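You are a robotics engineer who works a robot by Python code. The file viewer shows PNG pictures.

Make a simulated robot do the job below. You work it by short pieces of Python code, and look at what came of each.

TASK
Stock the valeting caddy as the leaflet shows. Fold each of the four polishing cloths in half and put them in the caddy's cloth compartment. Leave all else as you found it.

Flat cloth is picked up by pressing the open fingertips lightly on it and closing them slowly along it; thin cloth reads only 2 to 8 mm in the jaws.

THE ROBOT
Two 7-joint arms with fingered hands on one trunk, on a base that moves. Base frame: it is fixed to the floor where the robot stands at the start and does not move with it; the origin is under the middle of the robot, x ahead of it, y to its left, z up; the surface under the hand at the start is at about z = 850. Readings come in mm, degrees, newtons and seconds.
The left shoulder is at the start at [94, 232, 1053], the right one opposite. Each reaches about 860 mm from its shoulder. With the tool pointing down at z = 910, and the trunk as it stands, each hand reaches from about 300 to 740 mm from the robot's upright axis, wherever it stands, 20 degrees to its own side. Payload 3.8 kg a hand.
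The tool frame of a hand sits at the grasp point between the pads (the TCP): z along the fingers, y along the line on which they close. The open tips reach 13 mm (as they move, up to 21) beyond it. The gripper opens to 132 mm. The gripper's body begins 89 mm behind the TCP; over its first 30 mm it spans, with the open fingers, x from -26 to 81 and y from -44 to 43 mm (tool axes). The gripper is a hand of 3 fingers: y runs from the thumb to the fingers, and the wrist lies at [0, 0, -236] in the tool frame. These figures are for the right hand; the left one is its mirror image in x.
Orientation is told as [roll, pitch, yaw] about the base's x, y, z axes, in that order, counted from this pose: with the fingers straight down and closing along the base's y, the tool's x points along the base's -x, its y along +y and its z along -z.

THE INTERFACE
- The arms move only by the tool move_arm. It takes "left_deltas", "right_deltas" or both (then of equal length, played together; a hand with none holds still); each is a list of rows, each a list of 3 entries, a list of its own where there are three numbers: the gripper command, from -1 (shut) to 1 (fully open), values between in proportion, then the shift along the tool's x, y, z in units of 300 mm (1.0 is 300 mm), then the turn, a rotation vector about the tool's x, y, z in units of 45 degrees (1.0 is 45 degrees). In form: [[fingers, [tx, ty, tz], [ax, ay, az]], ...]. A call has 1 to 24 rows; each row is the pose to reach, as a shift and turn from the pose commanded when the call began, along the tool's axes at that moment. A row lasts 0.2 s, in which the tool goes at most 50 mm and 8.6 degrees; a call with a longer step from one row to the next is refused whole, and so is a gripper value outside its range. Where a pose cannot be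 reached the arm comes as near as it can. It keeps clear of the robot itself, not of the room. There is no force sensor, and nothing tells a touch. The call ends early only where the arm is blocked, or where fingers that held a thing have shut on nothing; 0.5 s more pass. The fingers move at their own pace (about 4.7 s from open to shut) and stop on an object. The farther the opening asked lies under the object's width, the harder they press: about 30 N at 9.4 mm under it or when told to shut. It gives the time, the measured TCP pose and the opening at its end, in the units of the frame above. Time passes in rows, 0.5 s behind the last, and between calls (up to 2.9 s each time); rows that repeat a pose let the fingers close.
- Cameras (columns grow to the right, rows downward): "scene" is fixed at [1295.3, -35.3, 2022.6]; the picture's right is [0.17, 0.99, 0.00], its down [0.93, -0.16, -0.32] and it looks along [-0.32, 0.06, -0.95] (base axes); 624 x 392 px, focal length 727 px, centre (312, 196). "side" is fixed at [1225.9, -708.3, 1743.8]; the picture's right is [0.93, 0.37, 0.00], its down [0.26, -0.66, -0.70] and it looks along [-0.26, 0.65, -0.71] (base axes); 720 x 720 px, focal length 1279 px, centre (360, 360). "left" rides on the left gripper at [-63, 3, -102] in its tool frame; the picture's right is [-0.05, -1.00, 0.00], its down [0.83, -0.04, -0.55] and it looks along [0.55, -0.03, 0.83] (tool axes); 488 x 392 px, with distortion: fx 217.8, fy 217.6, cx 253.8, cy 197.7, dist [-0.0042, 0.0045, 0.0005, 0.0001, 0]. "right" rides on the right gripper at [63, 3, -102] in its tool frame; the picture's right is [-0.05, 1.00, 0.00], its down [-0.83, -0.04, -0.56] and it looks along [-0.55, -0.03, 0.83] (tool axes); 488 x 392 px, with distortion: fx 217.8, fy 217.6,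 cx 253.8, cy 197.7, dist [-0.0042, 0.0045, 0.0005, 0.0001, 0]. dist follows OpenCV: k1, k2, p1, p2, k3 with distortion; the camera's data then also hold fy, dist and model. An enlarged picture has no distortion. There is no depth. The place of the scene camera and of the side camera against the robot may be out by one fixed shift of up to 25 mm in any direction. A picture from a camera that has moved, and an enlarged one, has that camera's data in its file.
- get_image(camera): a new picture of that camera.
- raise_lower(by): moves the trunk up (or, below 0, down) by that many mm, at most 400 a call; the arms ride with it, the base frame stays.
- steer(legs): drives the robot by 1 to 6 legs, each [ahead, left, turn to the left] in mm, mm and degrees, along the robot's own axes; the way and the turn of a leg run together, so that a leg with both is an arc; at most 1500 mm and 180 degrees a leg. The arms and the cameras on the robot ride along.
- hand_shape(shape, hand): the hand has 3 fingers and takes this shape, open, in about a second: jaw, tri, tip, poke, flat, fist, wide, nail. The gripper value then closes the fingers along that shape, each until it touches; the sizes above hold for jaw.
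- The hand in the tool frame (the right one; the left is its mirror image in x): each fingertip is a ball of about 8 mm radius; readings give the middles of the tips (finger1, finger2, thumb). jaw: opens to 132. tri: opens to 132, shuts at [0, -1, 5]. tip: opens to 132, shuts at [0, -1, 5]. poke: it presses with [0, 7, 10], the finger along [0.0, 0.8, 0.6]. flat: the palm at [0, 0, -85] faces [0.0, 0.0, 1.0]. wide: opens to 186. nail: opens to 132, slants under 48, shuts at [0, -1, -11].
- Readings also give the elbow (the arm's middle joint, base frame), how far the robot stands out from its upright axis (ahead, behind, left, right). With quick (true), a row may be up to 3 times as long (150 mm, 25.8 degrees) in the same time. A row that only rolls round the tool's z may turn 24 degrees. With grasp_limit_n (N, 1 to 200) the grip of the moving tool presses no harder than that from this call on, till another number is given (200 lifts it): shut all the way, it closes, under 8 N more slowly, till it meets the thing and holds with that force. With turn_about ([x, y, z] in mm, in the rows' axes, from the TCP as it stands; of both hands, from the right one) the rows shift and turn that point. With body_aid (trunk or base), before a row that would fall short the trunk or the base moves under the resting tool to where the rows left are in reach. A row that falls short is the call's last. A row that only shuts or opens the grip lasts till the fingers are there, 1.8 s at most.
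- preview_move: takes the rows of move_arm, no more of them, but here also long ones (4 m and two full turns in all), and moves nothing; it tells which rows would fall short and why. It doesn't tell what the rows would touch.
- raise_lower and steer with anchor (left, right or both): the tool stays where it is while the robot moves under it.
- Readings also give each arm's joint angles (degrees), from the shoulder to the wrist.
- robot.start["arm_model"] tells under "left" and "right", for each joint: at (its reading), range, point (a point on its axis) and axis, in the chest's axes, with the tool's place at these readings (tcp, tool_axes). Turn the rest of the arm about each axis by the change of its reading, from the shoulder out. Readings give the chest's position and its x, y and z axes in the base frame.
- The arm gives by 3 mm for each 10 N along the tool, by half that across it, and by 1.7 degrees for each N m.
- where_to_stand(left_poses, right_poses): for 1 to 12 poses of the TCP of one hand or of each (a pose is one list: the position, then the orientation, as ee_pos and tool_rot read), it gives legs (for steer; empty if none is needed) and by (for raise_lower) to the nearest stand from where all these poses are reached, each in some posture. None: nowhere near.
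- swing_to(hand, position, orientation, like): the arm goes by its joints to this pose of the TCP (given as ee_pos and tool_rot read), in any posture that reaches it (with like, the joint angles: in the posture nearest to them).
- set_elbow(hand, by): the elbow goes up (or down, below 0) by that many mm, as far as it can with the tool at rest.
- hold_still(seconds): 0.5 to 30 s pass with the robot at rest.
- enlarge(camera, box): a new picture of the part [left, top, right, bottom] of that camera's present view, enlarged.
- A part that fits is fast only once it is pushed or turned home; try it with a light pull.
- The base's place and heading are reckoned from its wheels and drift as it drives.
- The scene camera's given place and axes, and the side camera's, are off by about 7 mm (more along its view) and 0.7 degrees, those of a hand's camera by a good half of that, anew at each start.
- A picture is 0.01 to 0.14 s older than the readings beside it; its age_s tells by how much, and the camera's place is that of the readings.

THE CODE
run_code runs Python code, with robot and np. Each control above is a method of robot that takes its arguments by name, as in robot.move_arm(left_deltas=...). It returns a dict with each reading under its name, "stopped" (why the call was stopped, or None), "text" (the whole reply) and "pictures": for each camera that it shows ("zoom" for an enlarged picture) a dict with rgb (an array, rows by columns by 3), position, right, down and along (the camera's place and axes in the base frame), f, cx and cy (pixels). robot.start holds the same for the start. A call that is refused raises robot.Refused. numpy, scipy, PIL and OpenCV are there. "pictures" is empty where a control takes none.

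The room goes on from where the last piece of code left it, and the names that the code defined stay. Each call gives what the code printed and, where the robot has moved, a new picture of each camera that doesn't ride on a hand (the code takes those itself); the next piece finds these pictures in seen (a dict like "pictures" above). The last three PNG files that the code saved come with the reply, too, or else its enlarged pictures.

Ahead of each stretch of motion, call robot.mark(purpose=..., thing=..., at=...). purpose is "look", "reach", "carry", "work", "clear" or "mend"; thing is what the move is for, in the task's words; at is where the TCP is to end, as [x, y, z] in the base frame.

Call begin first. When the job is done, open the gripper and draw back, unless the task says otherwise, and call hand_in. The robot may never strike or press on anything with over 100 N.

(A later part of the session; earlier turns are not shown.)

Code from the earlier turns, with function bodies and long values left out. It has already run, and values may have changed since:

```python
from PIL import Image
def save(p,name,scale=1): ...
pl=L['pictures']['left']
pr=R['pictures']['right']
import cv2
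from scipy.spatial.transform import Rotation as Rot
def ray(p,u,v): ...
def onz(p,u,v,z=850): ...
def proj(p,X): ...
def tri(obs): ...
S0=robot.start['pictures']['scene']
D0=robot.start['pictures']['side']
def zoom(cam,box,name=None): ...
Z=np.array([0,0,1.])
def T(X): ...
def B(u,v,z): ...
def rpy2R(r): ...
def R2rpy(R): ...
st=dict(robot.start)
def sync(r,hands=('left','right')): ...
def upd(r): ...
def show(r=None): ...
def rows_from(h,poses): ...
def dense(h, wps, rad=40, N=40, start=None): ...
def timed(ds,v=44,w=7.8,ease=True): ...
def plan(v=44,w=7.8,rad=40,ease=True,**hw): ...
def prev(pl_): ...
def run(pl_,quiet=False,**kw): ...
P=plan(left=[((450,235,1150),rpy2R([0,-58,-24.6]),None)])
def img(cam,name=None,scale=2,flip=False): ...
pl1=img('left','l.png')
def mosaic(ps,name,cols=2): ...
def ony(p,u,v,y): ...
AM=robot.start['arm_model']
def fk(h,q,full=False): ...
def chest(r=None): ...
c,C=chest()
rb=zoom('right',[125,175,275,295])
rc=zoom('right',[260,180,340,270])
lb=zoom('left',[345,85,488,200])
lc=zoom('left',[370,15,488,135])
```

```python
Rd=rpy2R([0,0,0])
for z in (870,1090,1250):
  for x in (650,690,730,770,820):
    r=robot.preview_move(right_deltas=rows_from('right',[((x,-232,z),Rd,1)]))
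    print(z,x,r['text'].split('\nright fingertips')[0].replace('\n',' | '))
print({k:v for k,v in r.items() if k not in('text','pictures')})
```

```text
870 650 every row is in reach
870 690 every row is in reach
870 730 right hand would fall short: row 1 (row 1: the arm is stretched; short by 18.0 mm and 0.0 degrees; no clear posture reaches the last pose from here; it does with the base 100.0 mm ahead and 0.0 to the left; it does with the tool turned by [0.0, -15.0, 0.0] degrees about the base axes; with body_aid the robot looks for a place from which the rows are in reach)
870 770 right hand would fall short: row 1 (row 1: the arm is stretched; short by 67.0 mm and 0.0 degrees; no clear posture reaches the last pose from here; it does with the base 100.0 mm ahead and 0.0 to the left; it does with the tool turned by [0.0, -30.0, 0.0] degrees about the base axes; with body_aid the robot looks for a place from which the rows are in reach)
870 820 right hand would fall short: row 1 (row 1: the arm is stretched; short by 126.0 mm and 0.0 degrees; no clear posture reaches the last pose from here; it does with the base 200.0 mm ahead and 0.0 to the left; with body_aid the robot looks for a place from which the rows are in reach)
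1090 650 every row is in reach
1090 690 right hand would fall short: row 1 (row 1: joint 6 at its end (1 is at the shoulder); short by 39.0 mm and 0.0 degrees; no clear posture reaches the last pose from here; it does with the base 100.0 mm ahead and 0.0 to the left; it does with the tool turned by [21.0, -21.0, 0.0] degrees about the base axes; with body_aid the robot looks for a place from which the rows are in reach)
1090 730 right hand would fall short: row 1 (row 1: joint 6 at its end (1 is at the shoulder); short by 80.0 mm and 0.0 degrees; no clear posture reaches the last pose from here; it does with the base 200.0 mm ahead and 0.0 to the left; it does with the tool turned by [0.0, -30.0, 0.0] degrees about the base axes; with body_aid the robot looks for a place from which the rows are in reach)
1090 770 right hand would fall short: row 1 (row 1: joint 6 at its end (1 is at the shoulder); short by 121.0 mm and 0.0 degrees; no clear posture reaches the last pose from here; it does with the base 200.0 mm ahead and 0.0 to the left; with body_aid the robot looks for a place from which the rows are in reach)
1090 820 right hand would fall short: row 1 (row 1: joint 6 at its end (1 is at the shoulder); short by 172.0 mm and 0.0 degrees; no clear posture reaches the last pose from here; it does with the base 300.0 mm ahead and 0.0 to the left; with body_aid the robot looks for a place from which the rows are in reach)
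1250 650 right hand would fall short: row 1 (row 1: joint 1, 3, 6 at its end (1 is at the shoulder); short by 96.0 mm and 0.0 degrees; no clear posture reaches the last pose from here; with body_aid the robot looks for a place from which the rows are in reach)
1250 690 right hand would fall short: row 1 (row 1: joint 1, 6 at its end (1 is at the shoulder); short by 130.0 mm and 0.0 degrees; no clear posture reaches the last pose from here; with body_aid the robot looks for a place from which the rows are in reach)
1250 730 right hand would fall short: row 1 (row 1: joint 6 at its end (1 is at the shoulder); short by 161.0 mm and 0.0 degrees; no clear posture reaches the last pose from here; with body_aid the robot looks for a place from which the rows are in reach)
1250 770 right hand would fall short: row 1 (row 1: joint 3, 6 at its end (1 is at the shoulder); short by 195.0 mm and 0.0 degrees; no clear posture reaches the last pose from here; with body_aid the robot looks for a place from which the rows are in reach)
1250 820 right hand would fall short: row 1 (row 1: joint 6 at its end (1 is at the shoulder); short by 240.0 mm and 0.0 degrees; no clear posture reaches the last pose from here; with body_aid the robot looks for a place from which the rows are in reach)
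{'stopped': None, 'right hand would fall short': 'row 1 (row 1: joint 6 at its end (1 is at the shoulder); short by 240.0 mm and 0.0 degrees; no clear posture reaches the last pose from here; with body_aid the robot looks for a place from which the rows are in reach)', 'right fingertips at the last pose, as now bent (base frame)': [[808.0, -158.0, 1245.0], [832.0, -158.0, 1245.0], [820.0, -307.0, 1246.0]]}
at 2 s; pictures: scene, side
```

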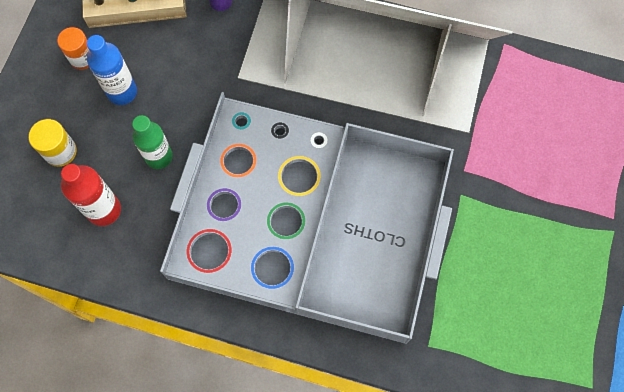

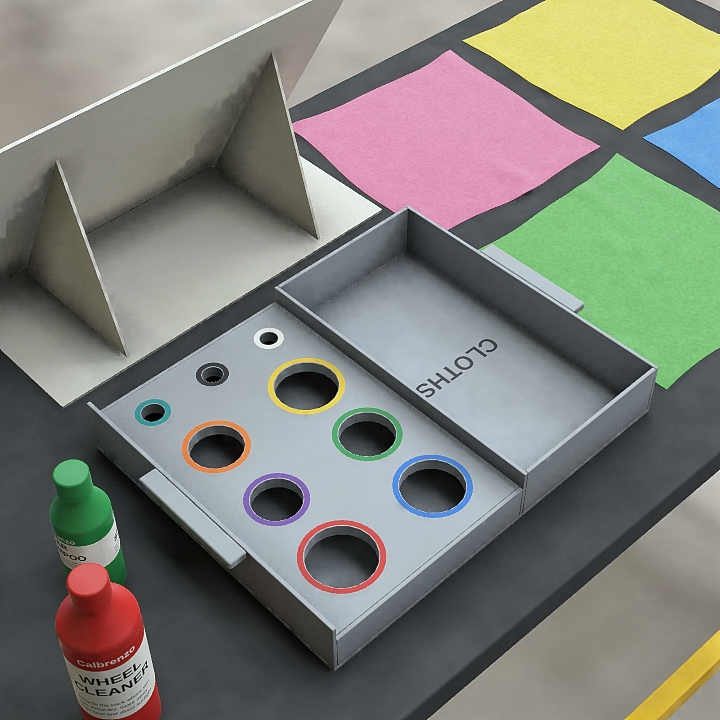

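```python
from scipy.ndimage import map_coordinates, gaussian_filter
from scipy.optimize import least_squares
def projN(p,X):
    X=np.atleast_2d(X)-np.array(p['position']); d=X@p['along']
    x=X@p['right']/d; y=X@p['down']/d
    if 'dist' in p:
        k1,k2,p1,p2,k3=p['dist']; r2=x*x+y*y; s=1+k1*r2+k2*r2*r2
        x,y=x*s+2*p1*x*y+p2*(r2+2*x*x), y*s+p1*(r2+2*y*y)+2*p2*x*y
    return np.c_[p['cx']+p['f']*x,p['cy']+p.get('fy',p['f'])*y]
FULL={'scene':(624,392),'side':(720,720),'left':(488,392),'right':(488,392)}
def zoomat(cam,pfull,X,k=6):
    W,H=FULL[cam]; u,v=projN(pfull,X)[0]; w,h=W/k,H/k
    l=np.clip(u-w/2,0,W-w); t=np.clip(v-h/2,0,H-h)
    return zoom(cam,[round(l),round(t),round(l+w),round(t+h)])
def circ(c,r,n=72,a0=0,a1=360):
    a=np.radians(np.linspace(a0,a1,n,endpoint=(a1-a0)<360)); return np.array(c,float)+r*np.c_[np.cos(a),np.sin(a),0*a]
def draw(p,curves,col=(255,0,255),im=None):
    im=np.ascontiguousarray(p['rgb'].copy()) if im is None else im
    for cv_ in curves:
        for u,v in projN(p,cv_):
            if abs(u)<5000 and abs(v)<5000: cv2.circle(im,(int(round(u-.5)),int(round(v-.5))),1,col,-1)
    return im
HOLE={'red':(954.4,275.2),'blue':(955.5,379.7),'purple':(874.4,275.7),'green':(875.2,380.5),'orange':(795.2,275.9),'yellow':(795.4,380.7),'teal':(726,260.5),'black':(724.9,328.6),'white':(725,396.5)}
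ZH={}
for n,(u,v) in HOLE.items():
    for cam,pf in (('scene',S0),('side',D0),('right',pr)):
        ZH[n,cam]=zoomat(cam,pf,B(u,v,900))
mosaic([ZH[n,'scene'] for n in ('red','teal','black','yellow')],'a.png')
mosaic([ZH[n,'side'] for n in ('red','teal')],'b.png')
mosaic([ZH[n,'right'] for n in ('red','teal','green','yellow')],'c.png')
```

```text
at 2 s; pictures: a.png, b.png, c.png
```

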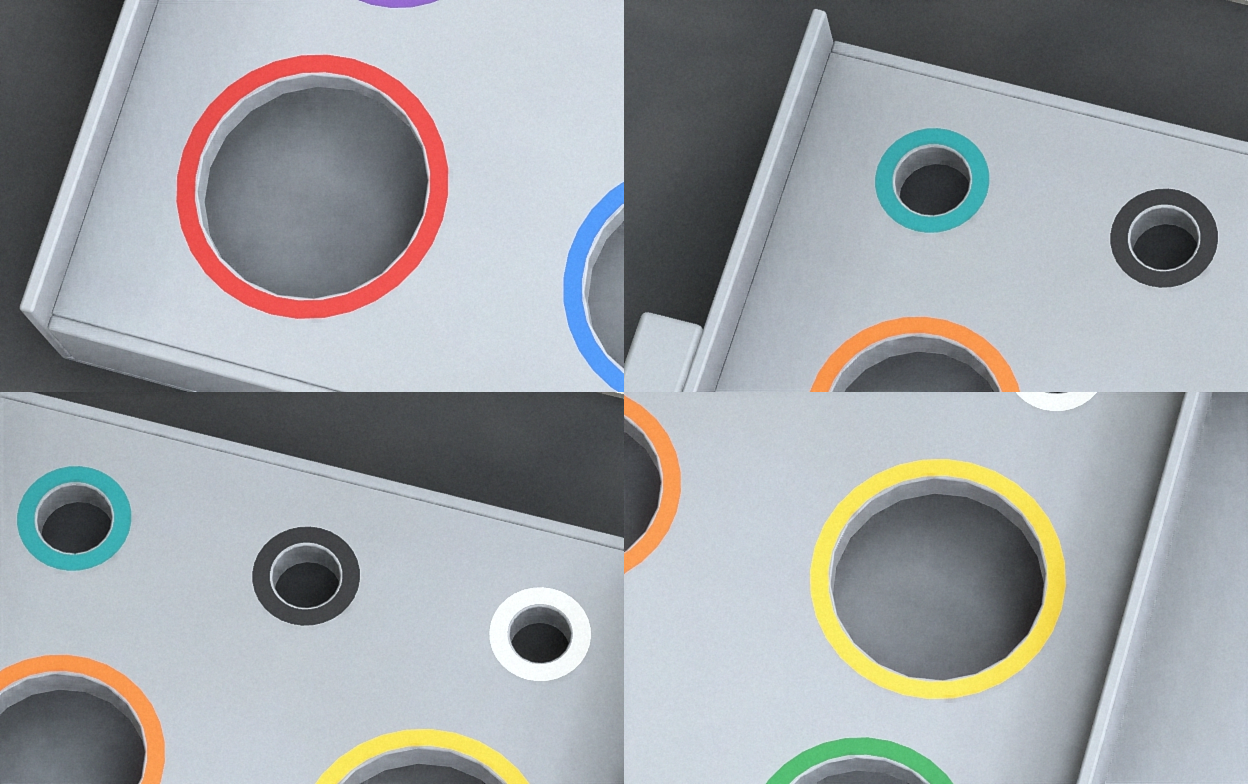

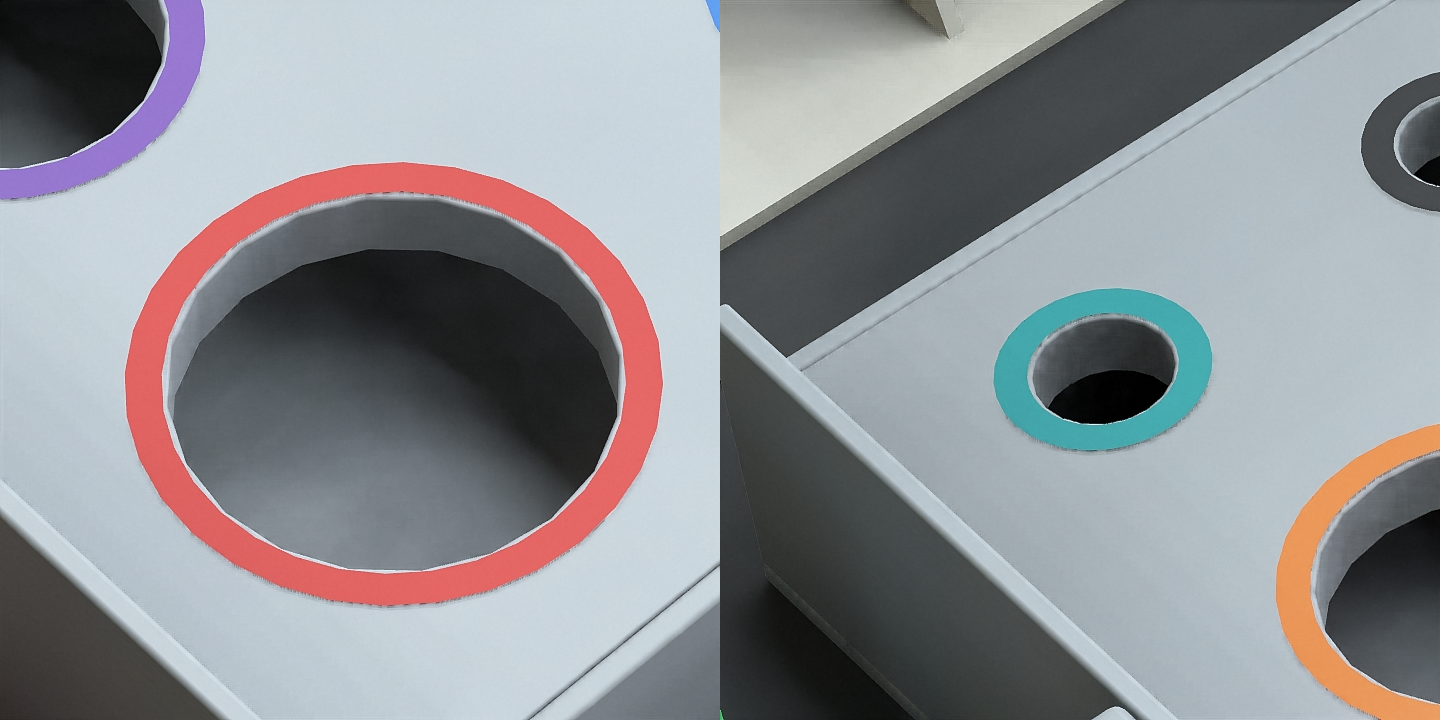

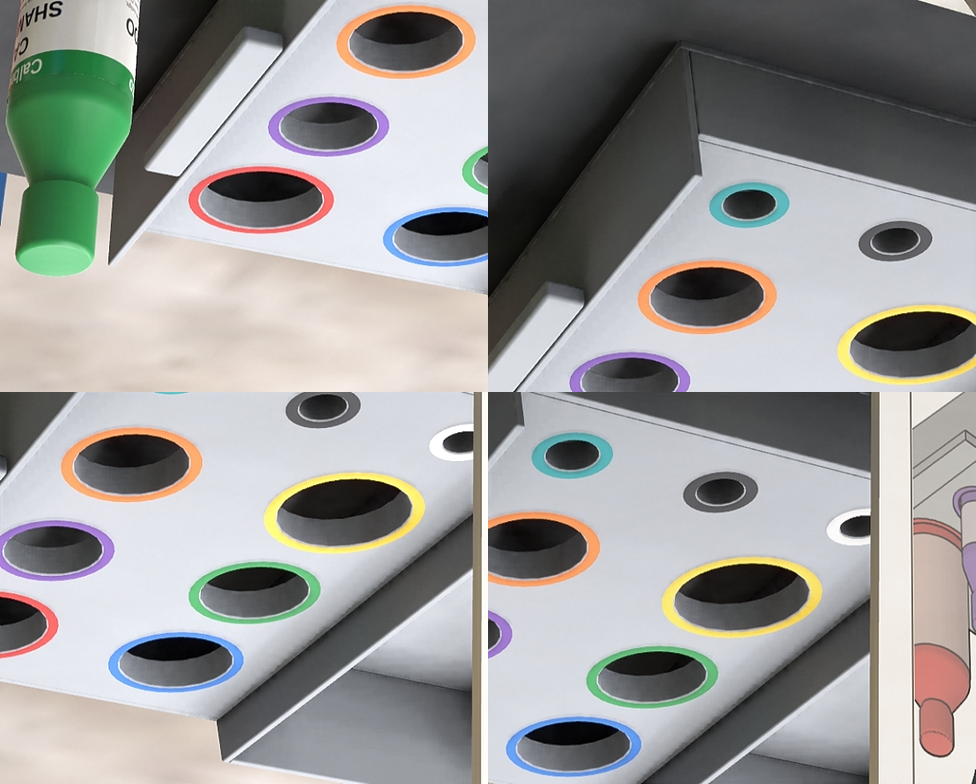

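```python
def raysN(p,uv):
    uv=np.atleast_2d(np.array(uv,float))
    if 'dist' in p:
        K=np.array([[p['f'],0,p['cx']],[0,p['fy'],p['cy']],[0,0,1]]); xy=cv2.undistortPoints(uv[:,None,:],K,np.array(p['dist']))[:,0]
    else: xy=(uv-[p['cx'],p['cy']])/p['f']
    d=xy[:,:1]*p['right']+xy[:,1:]*p['down']+p['along']; return d/np.linalg.norm(d,axis=1,keepdims=True)
def onzN(p,uv,z):
    d=raysN(p,uv); o=np.array(p['position']); return o+d*((z-o[2])/d[:,2:])
def fitcirc(P,r=None,c0=None):
    P=P[:,:2]; c0=P.mean(0) if c0 is None else np.array(c0)[:2]
    if r is None:
        s=least_squares(lambda x:np.linalg.norm(P-x[:2],axis=1)-x[2],[*c0,np.linalg.norm(P-c0,axis=1).mean()],loss='soft_l1',f_scale=.2); return s.x[:2],s.x[2],np.median(abs(s.fun))
    s=least_squares(lambda x:np.linalg.norm(P-x,axis=1)-r,c0,loss='soft_l1',f_scale=.2); return s.x,r,np.median(abs(s.fun))
HUE={'red':(0,8),'blue':(107,8),'purple':(133,10),'green':(68,12),'orange':(12,6),'yellow':(26,6),'teal':(89,8),'pink':(163,10)}
def cmask(rgb,n,smin=70):
    hsv=cv2.cvtColor(cv2.GaussianBlur(rgb,(3,3),0),cv2.COLOR_RGB2HSV).astype(int)
    if n=='black': return (hsv[...,2]<130)&(hsv[...,1]<60)
    if n=='white': return (hsv[...,2]>236)&(hsv[...,1]<25)
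    h,t=HUE[n]; d=abs((hsv[...,0]-h+90)%180-90); return (d<=t)&(hsv[...,1]>smin)&(hsv[...,2]>40)
def ringpts(p,n,X):
    m=cmask(p['rgb'],n).astype(np.uint8); cs,_=cv2.findContours(m,cv2.RETR_EXTERNAL,cv2.CHAIN_APPROX_NONE)
    u=projN(p,X)[0]; cs=[c for c in cs if len(c)>80]
    c=min(cs,key=lambda c:np.linalg.norm(c[:,0].mean(0)-u))[:,0].astype(float)+.5
    d=c-c.mean(0); return c+.5*d/np.linalg.norm(d,axis=1,keepdims=True)
RP={}
for n,(u,v) in HOLE.items():
    s=n
    for cam in('scene','side','right'):
        if n=='white' and cam=='right': continue
        try:
            pts=ringpts(ZH[n,cam],n,B(u,v,900)); c,rr,e=fitcirc(onzN(ZH[n,cam],pts,900)); s+=f' | {cam} {T([*c,0])[:2]} r={rr:.2f} e={e:.2f}'
            if e<.4: RP[n,cam]=pts
        except Exception as ex: s+=f' | {cam} fail'
    print(s)
OBJ={'red':(924,77,1033),'blue':(704,37,1028),'green':(804,138,995),'yellow':(840,-23,933),'orange':(664,-43,930)}
ZO={}
for n,(u,v,z) in OBJ.items(): ZO[n,'scene']=zoomat('scene',S0,B(u,v,(z+850)/2),4)
mosaic([ZO[n,'scene'] for n in OBJ],'a.png')
ZO['red','side']=zoomat('side',D0,B(924,77,1000),4.2); ZO['green','side']=zoomat('side',D0,B(804,138,950),4.2)
mosaic([ZO['red','side'],ZO['green','side']],'b.png')
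for n in OBJ: ZO[n,'right']=zoomat('right',pr,B(*OBJ[n][:2],(OBJ[n][2]+850)/2),3.5)
mosaic([ZO[n,'right'] for n in OBJ],'c.png',3)
```

```text
red | scene [951.8 273.9] r=36.11 e=0.07 | side [959.4 276.4] r=36.05 e=0.06 | right [955.4 283.7] r=35.42 e=0.25
blue | scene [952.3 378.9] r=34.19 e=0.06 | side [959.5 381.4] r=34.18 e=0.07 | right [957.2 387.1] r=33.47 e=0.24
purple | scene [871.8 274.2] r=28.05 e=0.07 | side [879.5 276.8] r=28.04 e=0.05 | right [876.9 284.1] r=27.18 e=0.18
green | scene [872.3 379.2] r=31.06 e=0.06 | side [879.7 381.8] r=31.10 e=0.06 | right [879.  387.6] r=30.24 e=0.19
orange | scene [791.7 274.5] r=30.18 e=0.07 | side [799.7 277.2] r=30.11 e=0.06 | right [798.8 284.9] r=29.61 e=0.19
yellow | scene [792.2 379.6] r=35.16 e=0.06 | side [799.7 382.2] r=35.12 e=0.07 | right [800.6 388.1] r=34.59 e=0.22
teal | scene [721.5 258.8] r=16.21 e=0.06 | side [729.8 261.5] r=16.20 e=0.05 | right [730.2 269.6] r=15.70 e=0.14
black | scene [721.8 326.9] r=15.09 e=0.07 | side [729.8 329.5] r=15.13 e=0.04 | right [731.2 336.5] r=14.47 e=0.13
white | scene [722.2 394.8] r=14.14 e=0.06 | side [729.7 397.6] r=13.98 e=0.06
at 2 s; pictures: a.png, b.png, c.png
```

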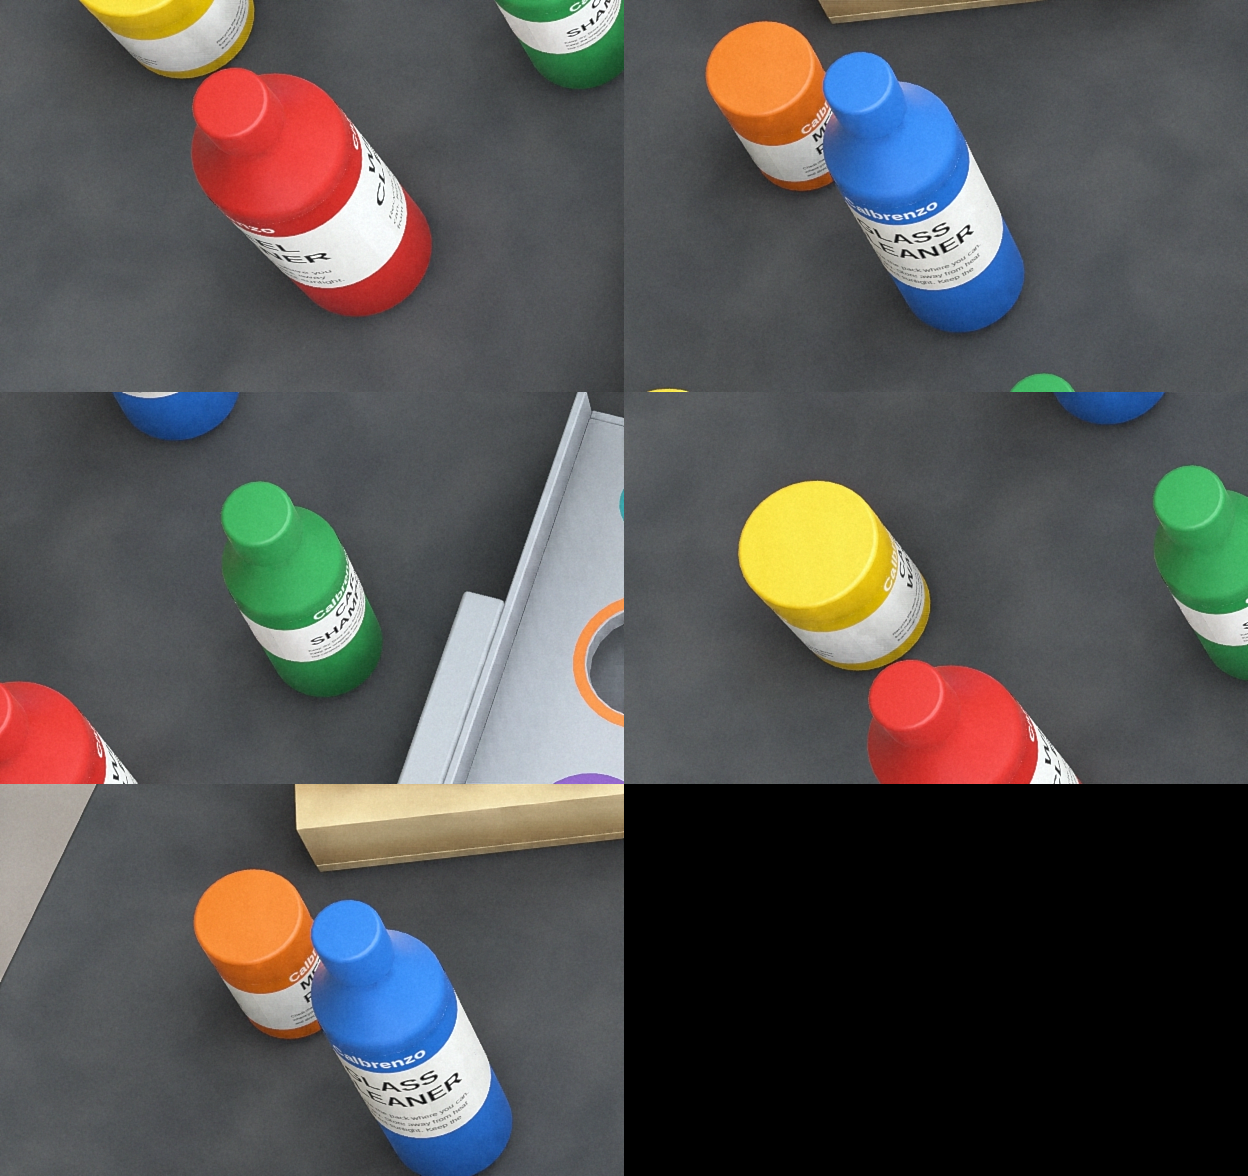

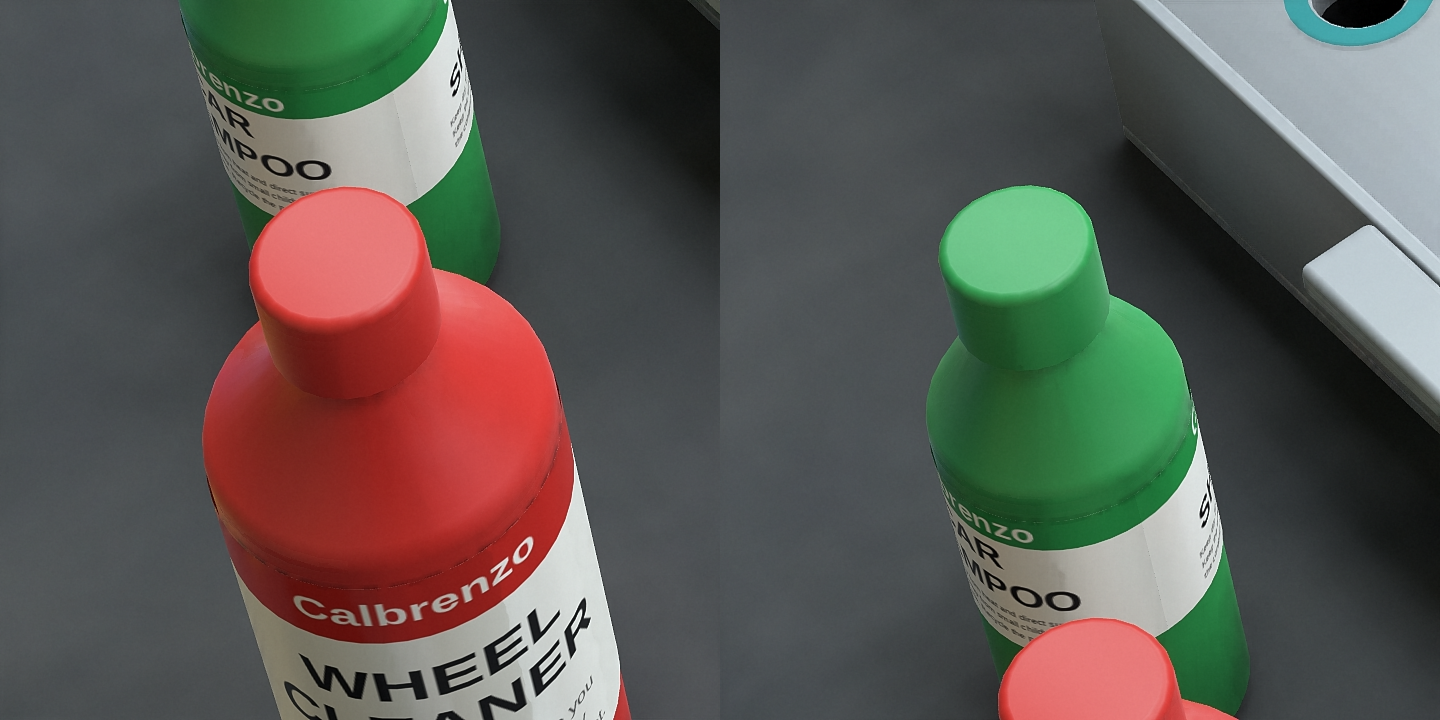

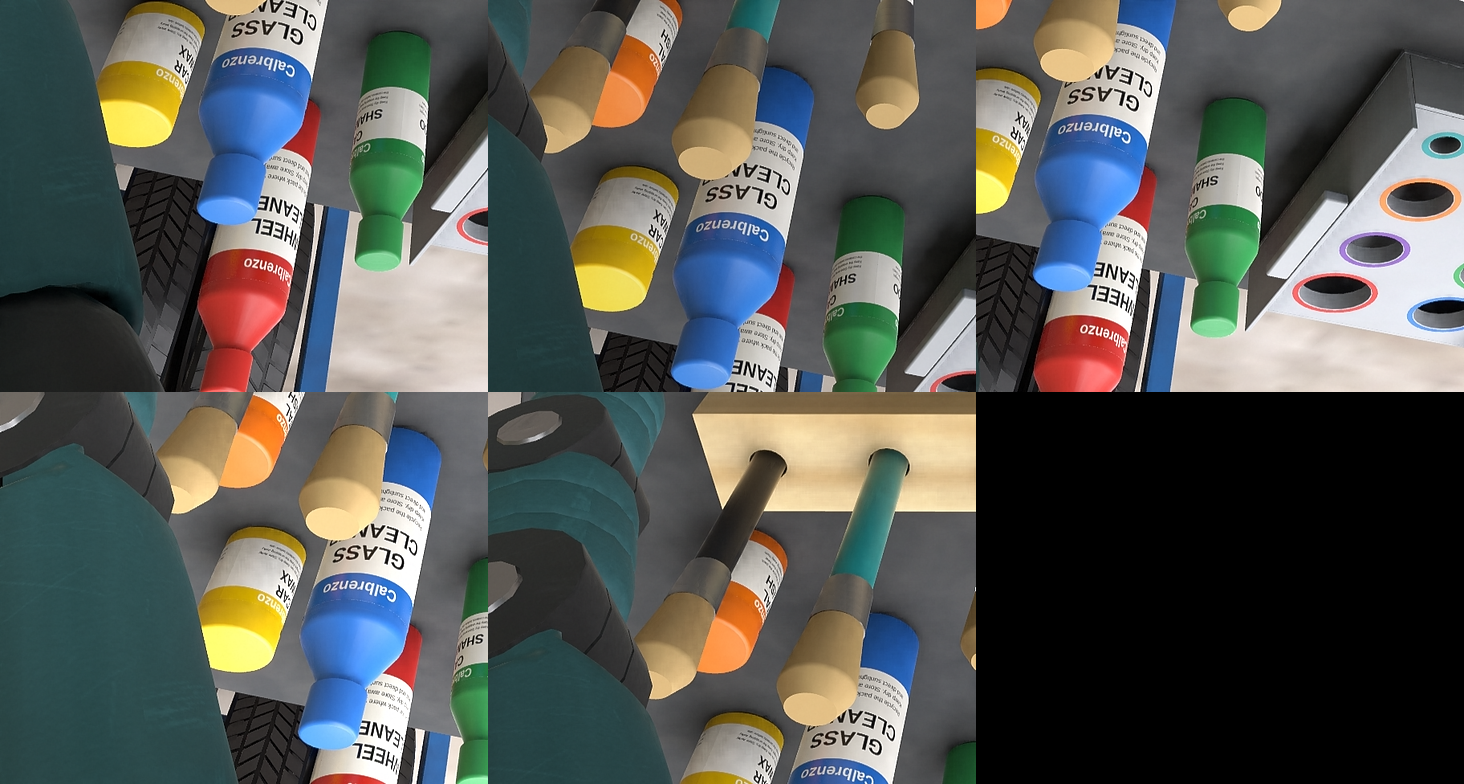

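```python
RING={'red':(955,275,36),'blue':(955,380,34),'purple':(875,275,28),'green':(875,380,31),'orange':(795,275,30),'yellow':(795,380,35),'teal':(725,259.5,16),'black':(725,327.5,15),'white':(725,395.5,14)}
def corr(p,x):
    q=dict(p); R=Rot.from_rotvec(np.radians(x[3:6])).as_matrix()
    q['position']=np.array(p['position'])+x[:3]
    for k in('right','down','along'): q[k]=R@np.array(p[k])
    return q
PTS={'redcap':[(ZO['red','scene'],'scene',230,101),(ZO['red','side'],'side',337,256)],
'greencap':[(ZO['green','scene'],'scene',257,122),(ZO['green','side'],'side',296,243),(ZO['red','right'],'right',378,261)],
'bluecap':[(ZO['blue','scene'],'scene',235,84),(ZO['red','right'],'right',224,208),(lc,'left',295,59)],
'yellowtop':[(ZO['yellow','scene'],'scene',183,152),(ZO['red','right'],'right',131,130),(lc,'left',215,88)],
'orangetop':[(ZO['orange','scene'],'scene',248,133),(lb,'left',373,36),(lc,'left',327,264)],
'purplecap':[(rc,'right',261,318),(lb,'left',188,180)],
'whitetop':[(rb,'right',349,296),(lb,'left',405,96)],
'whitehole':[(rb,'right',369,113),(lb,'left',226,245)],
'tealhole':[(rb,'right',258,113),(lb,'left',302,217)],
'blackhole':[(rb,'right',145,113),(lb,'left',378,193)],
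'rackNL':[(rb,'right',76,67),(lb,'left',445,219)],
'rackNR':[(rb,'right',427,67),(lb,'left',213,304)],
'leafBR':[(rc,'right',418,66),(pl1,'left',331,195)],
'standFR':[(rc,'right',211,347),(S0,'scene',238,78),(D0,'side',64,406)],
'pink1':[(S0,'scene',505,44.5),(D0,'side',291,124)],
'pink3':[(S0,'scene',614.5,218.5),(D0,'side',599.5,146)],
'green1':[(S0,'scene',614,231.5),(D0,'side',618,153)],
'green2':[(S0,'scene',428.5,346.5),(D0,'side',667,389)],
}
cams=['scene','side','right','left']
def solvepts(x):
    C={c:x[6*i:6*i+6] for i,c in enumerate(cams)}; out={}; res=[]
    for n,obs in PTS.items():
        o=[(corr(p,C[c]),u,v) for p,c,u,v in obs]; X,_=tri(o); out[n]=X
        for p,u,v in o:
            oo,d=ray(p,u,v); w=(X-oo); res+=list((w-d*(w@d))/(0.3+1.0*np.linalg.norm(w)/p['f']))
    return C,out,res
def resid(x):
    C,out,res=solvepts(x)
    for (n,cam),pts in RP.items():
        P_=onzN(corr(ZH[n,cam],C[cam]),pts,900); c,rr,e=None,None,None
        A=np.c_[2*P_[:,:2]-2*P_[:,:2].mean(0),np.ones(len(P_))]; Q=P_[:,:2]-P_[:,:2].mean(0); s=np.linalg.lstsq(A,(Q**2).sum(1),rcond=None)[0]
        res+=list((s[:2]+P_[:,:2].mean(0)-B(*RING[n][:2],0)[:2])/(.1 if cam!='right' else .3))
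    for c in cams: res+=list(C[c][:3]/15)+list(C[c][3:]/.7)
    return np.array(res)
s=least_squares(resid,np.zeros(24),loss='soft_l1'); CC,PT,_=solvepts(s.x)
np.set_printoptions(precision=2)
for c in cams: print(c,CC[c])
for n,obs in PTS.items(): print(n,T(PT[n]),tri([(corr(p,CC[c]),u,v) for p,c,u,v in obs])[1])
print(np.abs(s.fun).max())
```

```text
scene [-4.01 -4.48  2.85  0.25 -0.36  0.14]
side [-1.95  2.98  3.26 -0.19  0.05  0.16]
right [-19.66  -9.87   8.95  -0.32   0.18   0.33]
left [-17.93  -6.76   2.34   0.04  -0.37  -0.27]
redcap [ 924.52   73.88 1037.17] [0.5, 0.5]
greencap [809.39 132.56 996.73] [0.2, 0.1, 0.3]
bluecap [ 709.12   28.61 1025.37] [0.5, 0.7, 0.4]
yellowtop [845.96 -31.91 934.25] [1.1, 1.1, 0.5]
orangetop [664.92 -61.86 926.05] [0.4, 0.4, 0.4]
purplecap [487.58 145.52 983.85] [0.1, 0.1]
whitetop [ 518.56   52.43 1011.55] [0.1, 0.1]
whitehole [518.87  52.79 890.78] [0.5, 0.5]
tealhole [542.15  -2.45 890.76] [1.0, 1.0]
blackhole [563.69 -58.59 891.8 ] [0.4, 0.4]
rackNL [546.79 -96.72 891.2 ] [0.6, 0.6]
rackNR [478.99  70.51 889.04] [1.1, 1.1]
leafBR [439.26 220.57 859.18] [0.3, 0.3]
standFR [628.77 221.72 859.42] [0.6, 1.2, 1.0]
pink1 [441.69 670.31 865.03] [0.8, 0.8]
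pink3 [715.46 907.65 857.35] [0.5, 0.5]
green1 [740.2  909.01 860.22] [0.2, 0.2]
green2 [1005.31  649.33  859.37] [0.0, 0.0]
2.7023523532231764
at 2 s; pictures: none, as the robot has not moved
```

```python
def unroll(p,X,z0,z1,hw=40,res=.2):
    # picture resampled on the vertical plane through the axis at X that faces the camera
    d=np.array(X[:2])-p['position'][:2]; d/=np.linalg.norm(d); s=np.array([d[1],-d[0],0])
    a=np.arange(-hw,hw,res); zz=np.arange(z1,z0,-res); A,Zz=np.meshgrid(a,zz)
    P_=np.array([X[0],X[1],0])+A.reshape(-1,1)*s+Zz.reshape(-1,1)*Z
    uv=projN(p,P_).astype(np.float32)-.5
    im=cv2.remap(p['rgb'],uv[:,0].reshape(A.shape),uv[:,1].reshape(A.shape),cv2.INTER_LINEAR)
    im=np.ascontiguousarray(im)
    for k in range(int(np.ceil(z0/10))*10,int(z1),10):
        y=int((z1-k)/res); cv2.line(im,(0,y),(14,y),(255,255,0),1); cv2.putText(im,str(k),(15,y+4),0,.35,(255,255,0),1)
    for k in range(-int(hw//5)*5,int(hw),5):
        x=int((k+hw)/res)
        for y in range(0,im.shape[0],12): im[y:y+2,x]=(255,0,255) if k%10==0 else (0,255,255)
    return im
cR=lambda p:corr(p,CC['right']); cL=lambda p:corr(p,CC['left']); cS=lambda p:corr(p,CC['scene']); cD=lambda p:corr(p,CC['side'])
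zb=[zoomat('right',cR(pr),PT[n]+[0,0,75],2.2) for n in('whitehole','tealhole','blackhole')]
mosaic([unroll(cR(z),PT[n],860,1070,22) for z,n in zip(zb,('whitehole','tealhole','blackhole'))]+[unroll(cR(rc),PT['purplecap'],830,1040,28)],'a.png',4)
mosaic([unroll(cD(ZO['red','side']),PT['redcap'],900,1060,35),unroll(cD(ZO['green','side']),PT['greencap'],860,1020,35),unroll(cL(lc),PT['bluecap'],885,1045,35)],'b.png',3)
mosaic([unroll(cR(ZO['red','right']),PT['yellowtop'],830,960,35),unroll(cL(lb),PT['orangetop'],830,960,35)],'c.png',2)
```

```text
at 2 s; pictures: a.png, b.png, c.png
```

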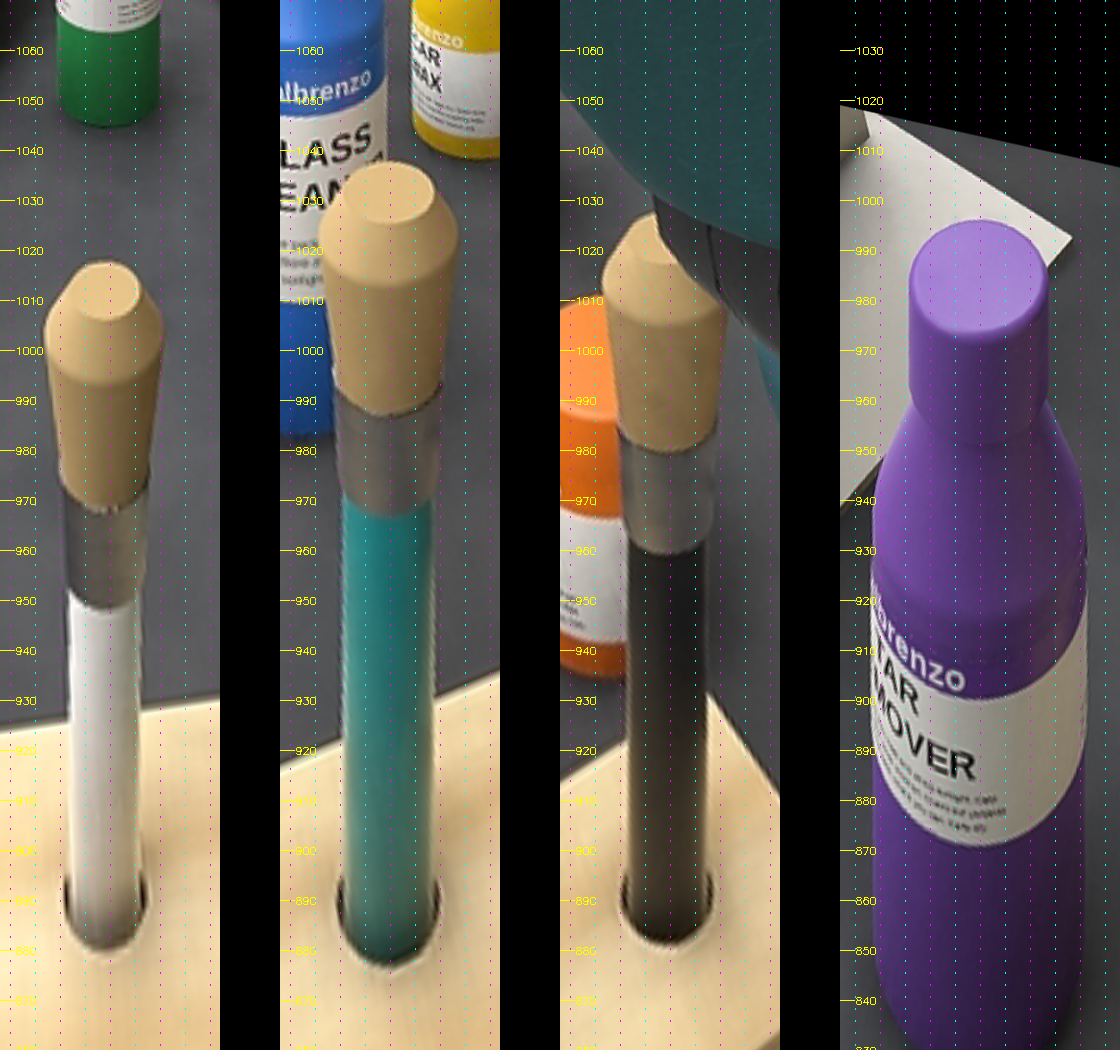

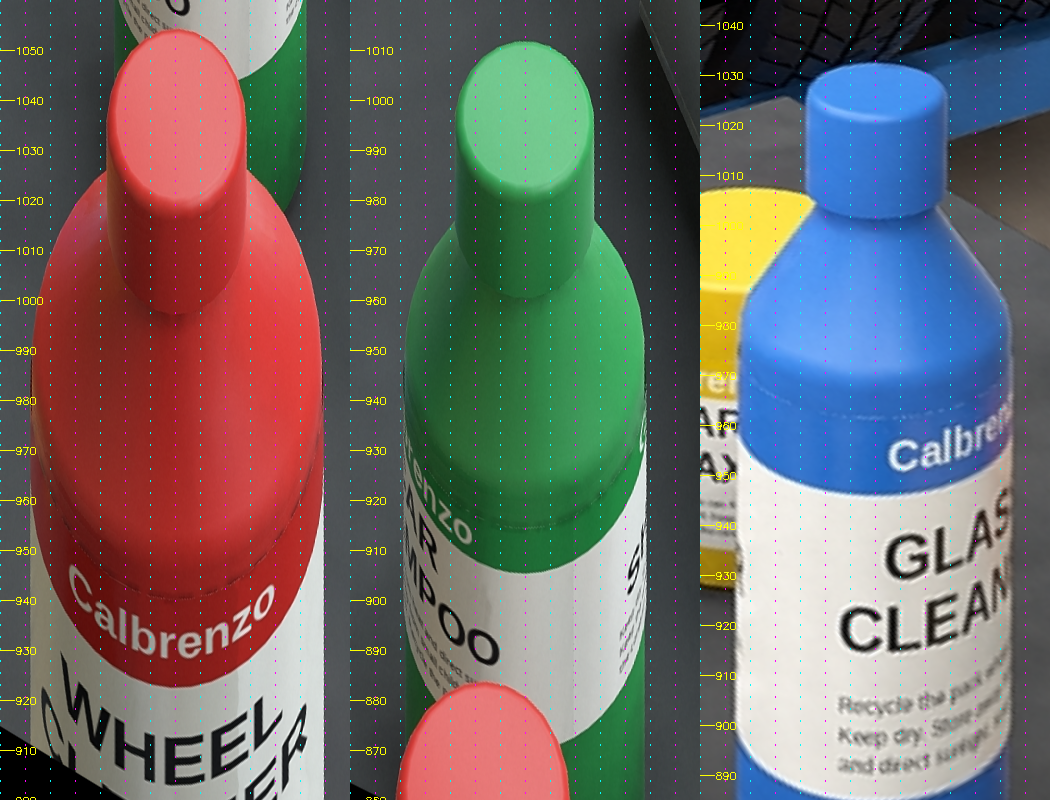

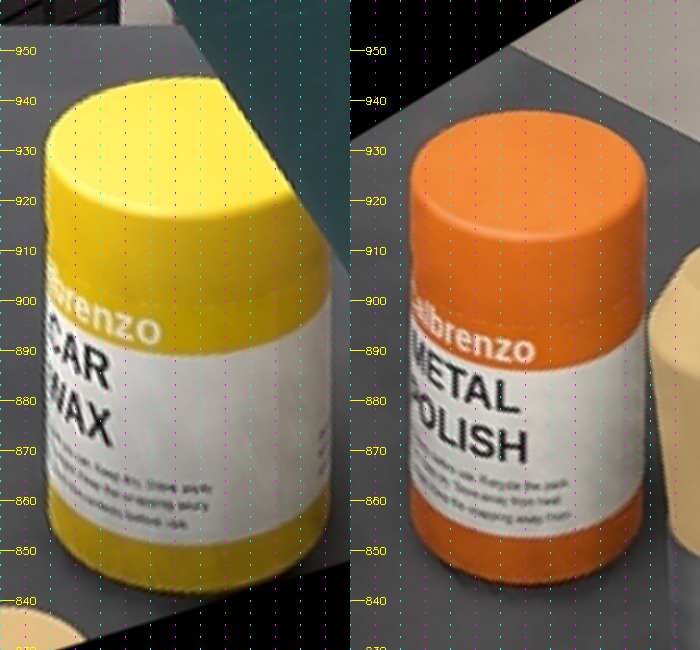

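```python
np.set_printoptions(precision=1)
def twist(a,b):
    th=np.radians(b[2]-a[2]); h=np.radians(a[2]); d=np.array(b[:2])-a[:2]
    d=np.array([[np.cos(h),np.sin(h)],[-np.sin(h),np.cos(h)]])@d
    if abs(th)<1e-6: return [*d,0.]
    Vm=np.array([[np.sin(th),-(1-np.cos(th))],[1-np.cos(th),np.sin(th)]])/th
    return [*np.linalg.solve(Vm,d),b[2]-a[2]]
def arc(a,leg,n=40):
    p=np.array(a,float); out=[p.copy()]
    for i in range(n):
        h=np.radians(p[2]+leg[2]/n/2); p+=[(np.cos(h)*leg[0]-np.sin(h)*leg[1])/n,(np.sin(h)*leg[0]+np.cos(h)*leg[1])/n,leg[2]/n]; out.append(p.copy())
    return np.array(out)
def tclear(P): return np.hypot(np.maximum(0,np.maximum(385-P[:,0],P[:,0]-1072)),np.maximum(0,np.maximum(-210-P[:,1],P[:,1]-1270)))
print('table', [T(onz(cS(S0),*a,856)) for a in [(0,275),(430,392),(0,70),(30,0),(540,33),(624,55)]],[T(onz(cR(pr),u/2,v/2,856)) for u,v in [(216,132),(760,368),(202,380)]],[T(onz(cD(D0),*a,856)) for a in [(720,450),(395,720)]])
WP=[(-12,-14,24.5),(700,-640,95),(1345,290,180)]
legs=[twist(a,b) for a,b in zip(WP[:-1],WP[1:])]
for a,l in zip(WP,legs): A=arc(a,l); print(np.round(l),tclear(A).min(),A[::8])
r=robot.where_to_stand(left_poses=[[-900,-900,950,0,0,-130],[-1100,-1100,950,0,0,-130]],right_poses=[[-1200,-800,950,0,0,-130]]); print(r['text'])
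```

```text
table [array([1073.3,  -51.4,  856. ]), array([1072.7,  666.6,  856. ]), array([ 724. , -197.7,  856. ]), array([ 573.5, -200.9,  856. ]), array([394.4, 729.3, 856. ]), array([399.7, 884.7, 856. ])] [array([ 384.5, -184.5,  856. ]), array([392.7, 275.2, 856. ]), array([ 597.4, -189.4,  856. ])] [array([1083.4,  625.6,  856. ]), array([1071. ,  221.7,  856. ])]
[-194. -992.   70.] 263.6727036755552 [[ -12.   -14.    24.5]
 [  58.5 -202.9   38.6]
 [ 173.  -368.9   52.7]
 [ 324.4 -502.    66.8]
 [ 503.7 -594.3   80.9]
 [ 700.  -640.    95. ]]
[  168. -1231.    85.] 159.4548342804344 [[ 700.  -640.    95. ]
 [ 930.8 -550.2  112. ]
 [1125.2 -396.9  129. ]
 [1266.4 -193.4  146. ]
 [1341.8   42.4  163. ]
 [1345.   290.1  180. ]]
legs: [[-1125.0, -600.0, 0.0], [0.0, 0.0, -90.0]]
by: -100.0
at 2 s; pictures: scene, side
```

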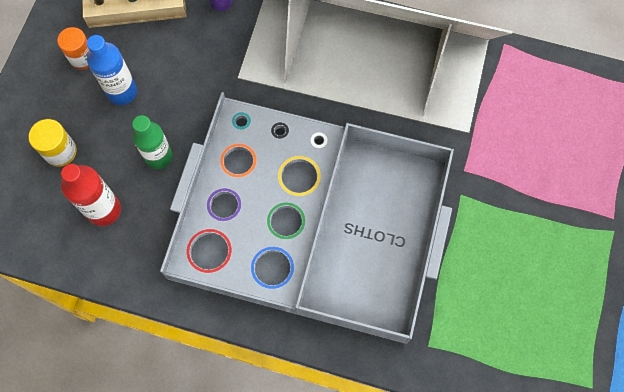

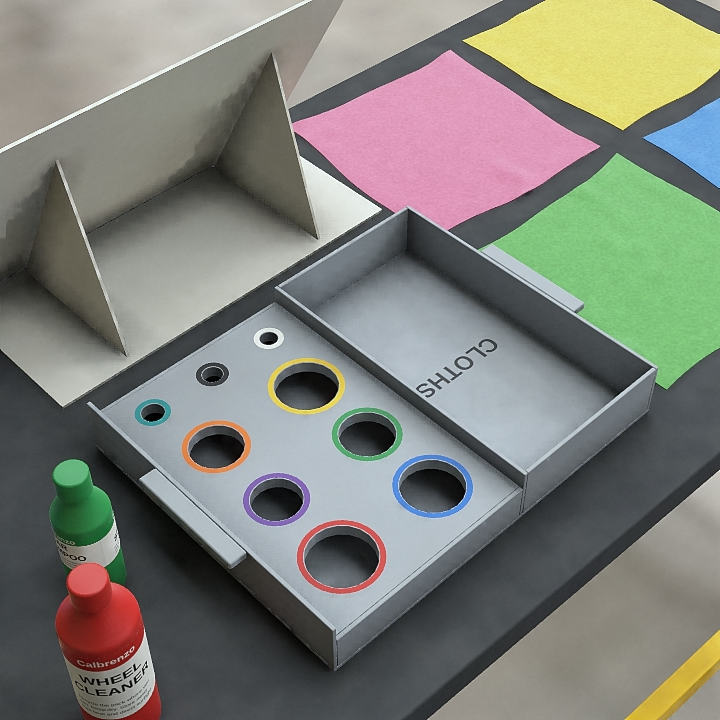

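```python
WP=[(-12,-14,24.5),(560,-680,80),(1320,-440,135),(1345,290,180)]
legs=[twist(a,b) for a,b in zip(WP[:-1],WP[1:])]
for a,l in zip(WP,legs): A=arc(a,l); print(np.round(l),tclear(A).min())
OFF=np.array([-19.,-8,6])   # world minus base frame, for now
robot.mark(purpose='reach',thing='red bottle (wheel cleaner)',at=(B(924.5,74,1022)-OFF).round().tolist())
r=robot.steer(legs=[[float(x) for x in legs[0]]]); upd(r); sync(r); show(r)
def basepose():
    x,y,h=st['robot x, y, heading']; t=T(np.array([x,y,0])+OFF); return (t[0],t[1],h+24.6)
print(basepose())
pl2=img('left','l.png',1.5); pr2=img('right','r.png',1.5,True)
```

```text
[-184. -895.   56.] 281.14245218680264
[   0. -828.   55.] 337.86049103711304
[ 263. -702.   45.] 273.00040159974674
t 10.6 stopped None base [230.2, -830.2, 55.1] chest [257.9, -789.8, 1037.7] trunk [-338.0, 143.0]
  left [293.1, -326.6, 1150.0] [0.5, -57.9, 30.4] open 131.8 q [147.9, 114.4, -68.7, 134.6, -78.3, 65.9, -52.2] elb [-145.0, -418.9, 1140.0]
  right [531.4, -611.3, 1086.2] [0.1, 0.1, 55.6] open 131.8 q [156.7, 71.2, -78.1, 114.1, 133.9, -101.4, -8.3] elb [728.9, -822.2, 1243.1]
(np.float64(540.9572263034092), np.float64(-674.2032032778561), 79.7)
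at 11 s; pictures: scene, side, l.png, r.png
```

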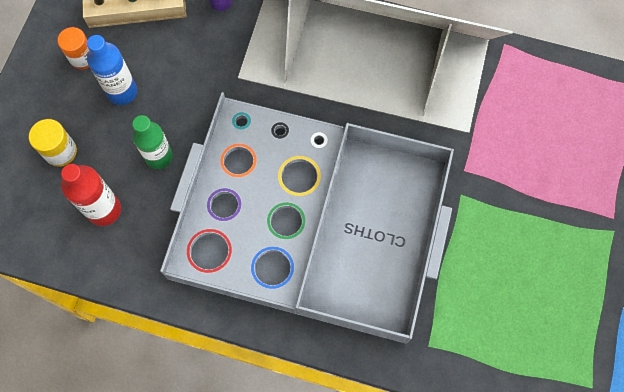

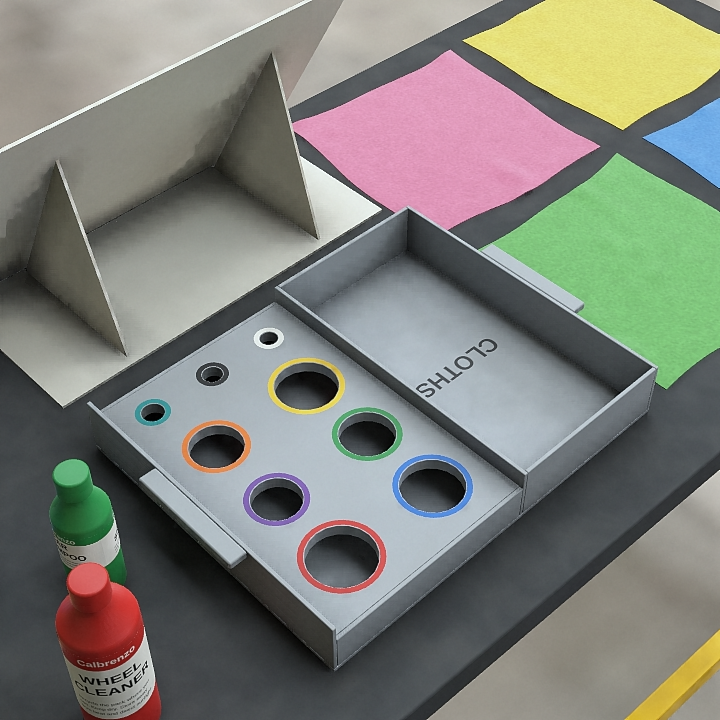

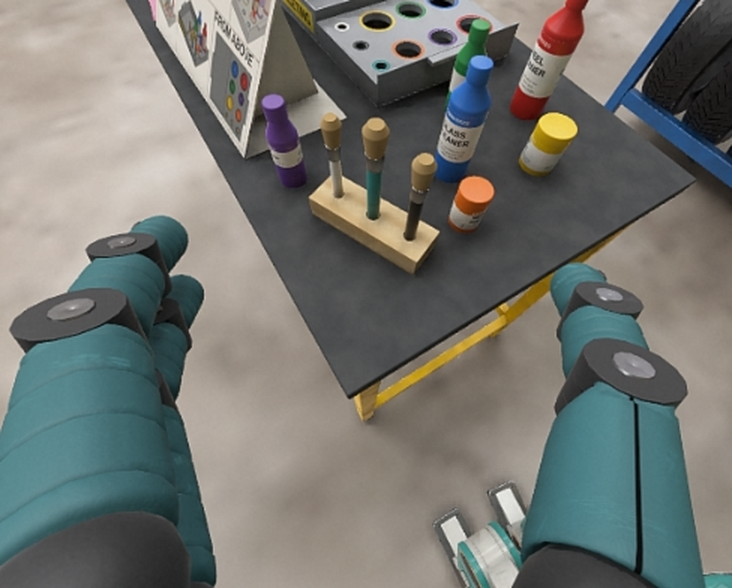

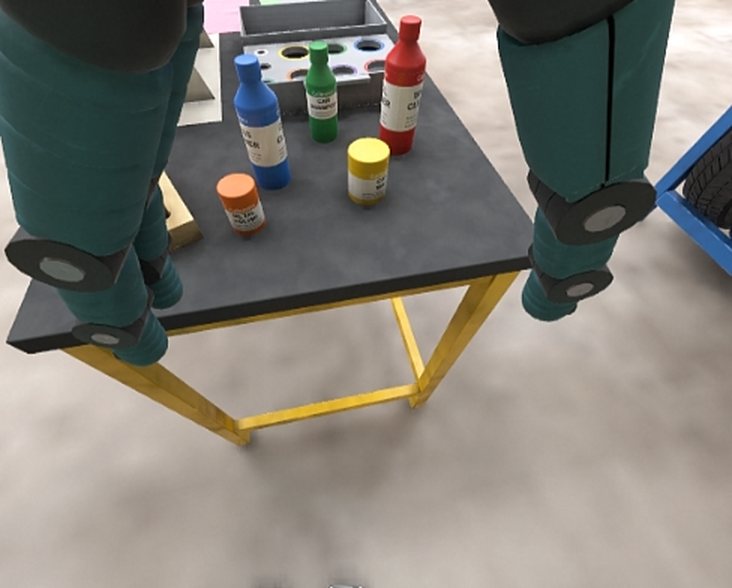

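```python
def sh(p,o=None):
    q=dict(p); q['position']=np.array(p['position'])+(OFF if o is None else o); return q
f=lambda u,v:(488-u/1.5,392-v/1.5)
for z in (0,100): print('rack',z,T(onz(sh(pr2),*f(657,205),z)),T(onz(sh(pr2),*f(731,275),z)),T(onz(sh(pl2),607/1.5,110/1.5,z)))
print('corners',T(onz(sh(pr2),*f(7,342),856)),T(onz(sh(pl2),348/1.5,393/1.5,856)),T(onz(sh(pl2),694/1.5,181/1.5,856)))
print('leg foot',T(onz(sh(pr2),*f(418,406),0)),T(onz(sh(pr2),*f(243,445),0)))
for z in (100,150,200): print('stretcher',z,T(onz(sh(pr2),*f(418,385),z)),T(onz(sh(pr2),*f(396,300),z)))
for n,uv in [('purplecap',(274,100)),('bluecap',(482,62)),('orangetop',(477,187)),('yellowtop',(560,123))]: print(n,T(onz(sh(pl2),uv[0]/1.5,uv[1]/1.5,PT[n][2]))-T(PT[n]))
```

```text
rack 0 [2585.2  537.4    0. ] [2571.4   66.4    0. ] [2509.4  519.6    0. ]
rack 100 [2428.   457.9  100. ] [2415.4   26.4  100. ] [2338.9  460.1  100. ]
corners [ 364.9 -172.7  856. ] [ 366.2 -174.   856. ] [1040.2 -191.   856. ]
leg foot [1005.1 -167.7    0. ] [ 392.  -158.6    0. ]
stretcher 100 [1003.2 -122.4  100. ] [1031.   219.2  100. ]
stretcher 150 [ 989.8 -135.6  150. ] [1016.3  190.4  150. ]
stretcher 200 [ 976.4 -148.8  200. ] [1001.6  161.5  200. ]
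purplecap [-19.8  20.5   0. ]
bluecap [-14.9  17.6   0. ]
orangetop [-16.2  15.7   0. ]
yellowtop [-15.5  12.1   0. ]
at 11 s; pictures: none, as the robot has not moved
```

```python
OFF=OFF+B(17,-16,0)
a=basepose(); legs=[twist(a,(1320,-440,135)),twist((1320,-440,135),(1345,290,180))]
print(legs,tclear(arc(a,legs[0])).min())
r=robot.steer(legs=[[float(x) for x in l] for l in legs]); upd(r); sync(r); show(r); print(basepose())
pl3=img('left','l.png',1.5); pr3=img('right','r.png',1.5,True)
```

```text
[[np.float64(12.033649791621189), np.float64(-833.978717497508), 55.3], [np.float64(262.9688434158558), np.float64(-701.9008747894876), 45]] 338.1522840087635
t 24.4 stopped None base [1310.6, -265.0, 157.4] chest [1267.0, -248.0, 1038.0] trunk [-338.0, 143.0]
  left [807.2, -312.2, 1150.4] [0.5, -57.9, 132.6] open 131.8 q [147.9, 114.4, -68.7, 134.6, -78.3, 65.9, -52.2] elb [990.0, -720.1, 1140.2]
  right [1034.7, -18.5, 1086.3] [0.1, 0.1, 157.9] open 131.8 q [156.7, 71.2, -78.1, 114.1, 133.9, -101.4, -8.3] elb [1199.0, 219.1, 1243.0]
(np.float64(1305.0140147322834), np.float64(273.4468135136845), 182.0)
at 24 s; pictures: scene, side, l.png, r.png
```

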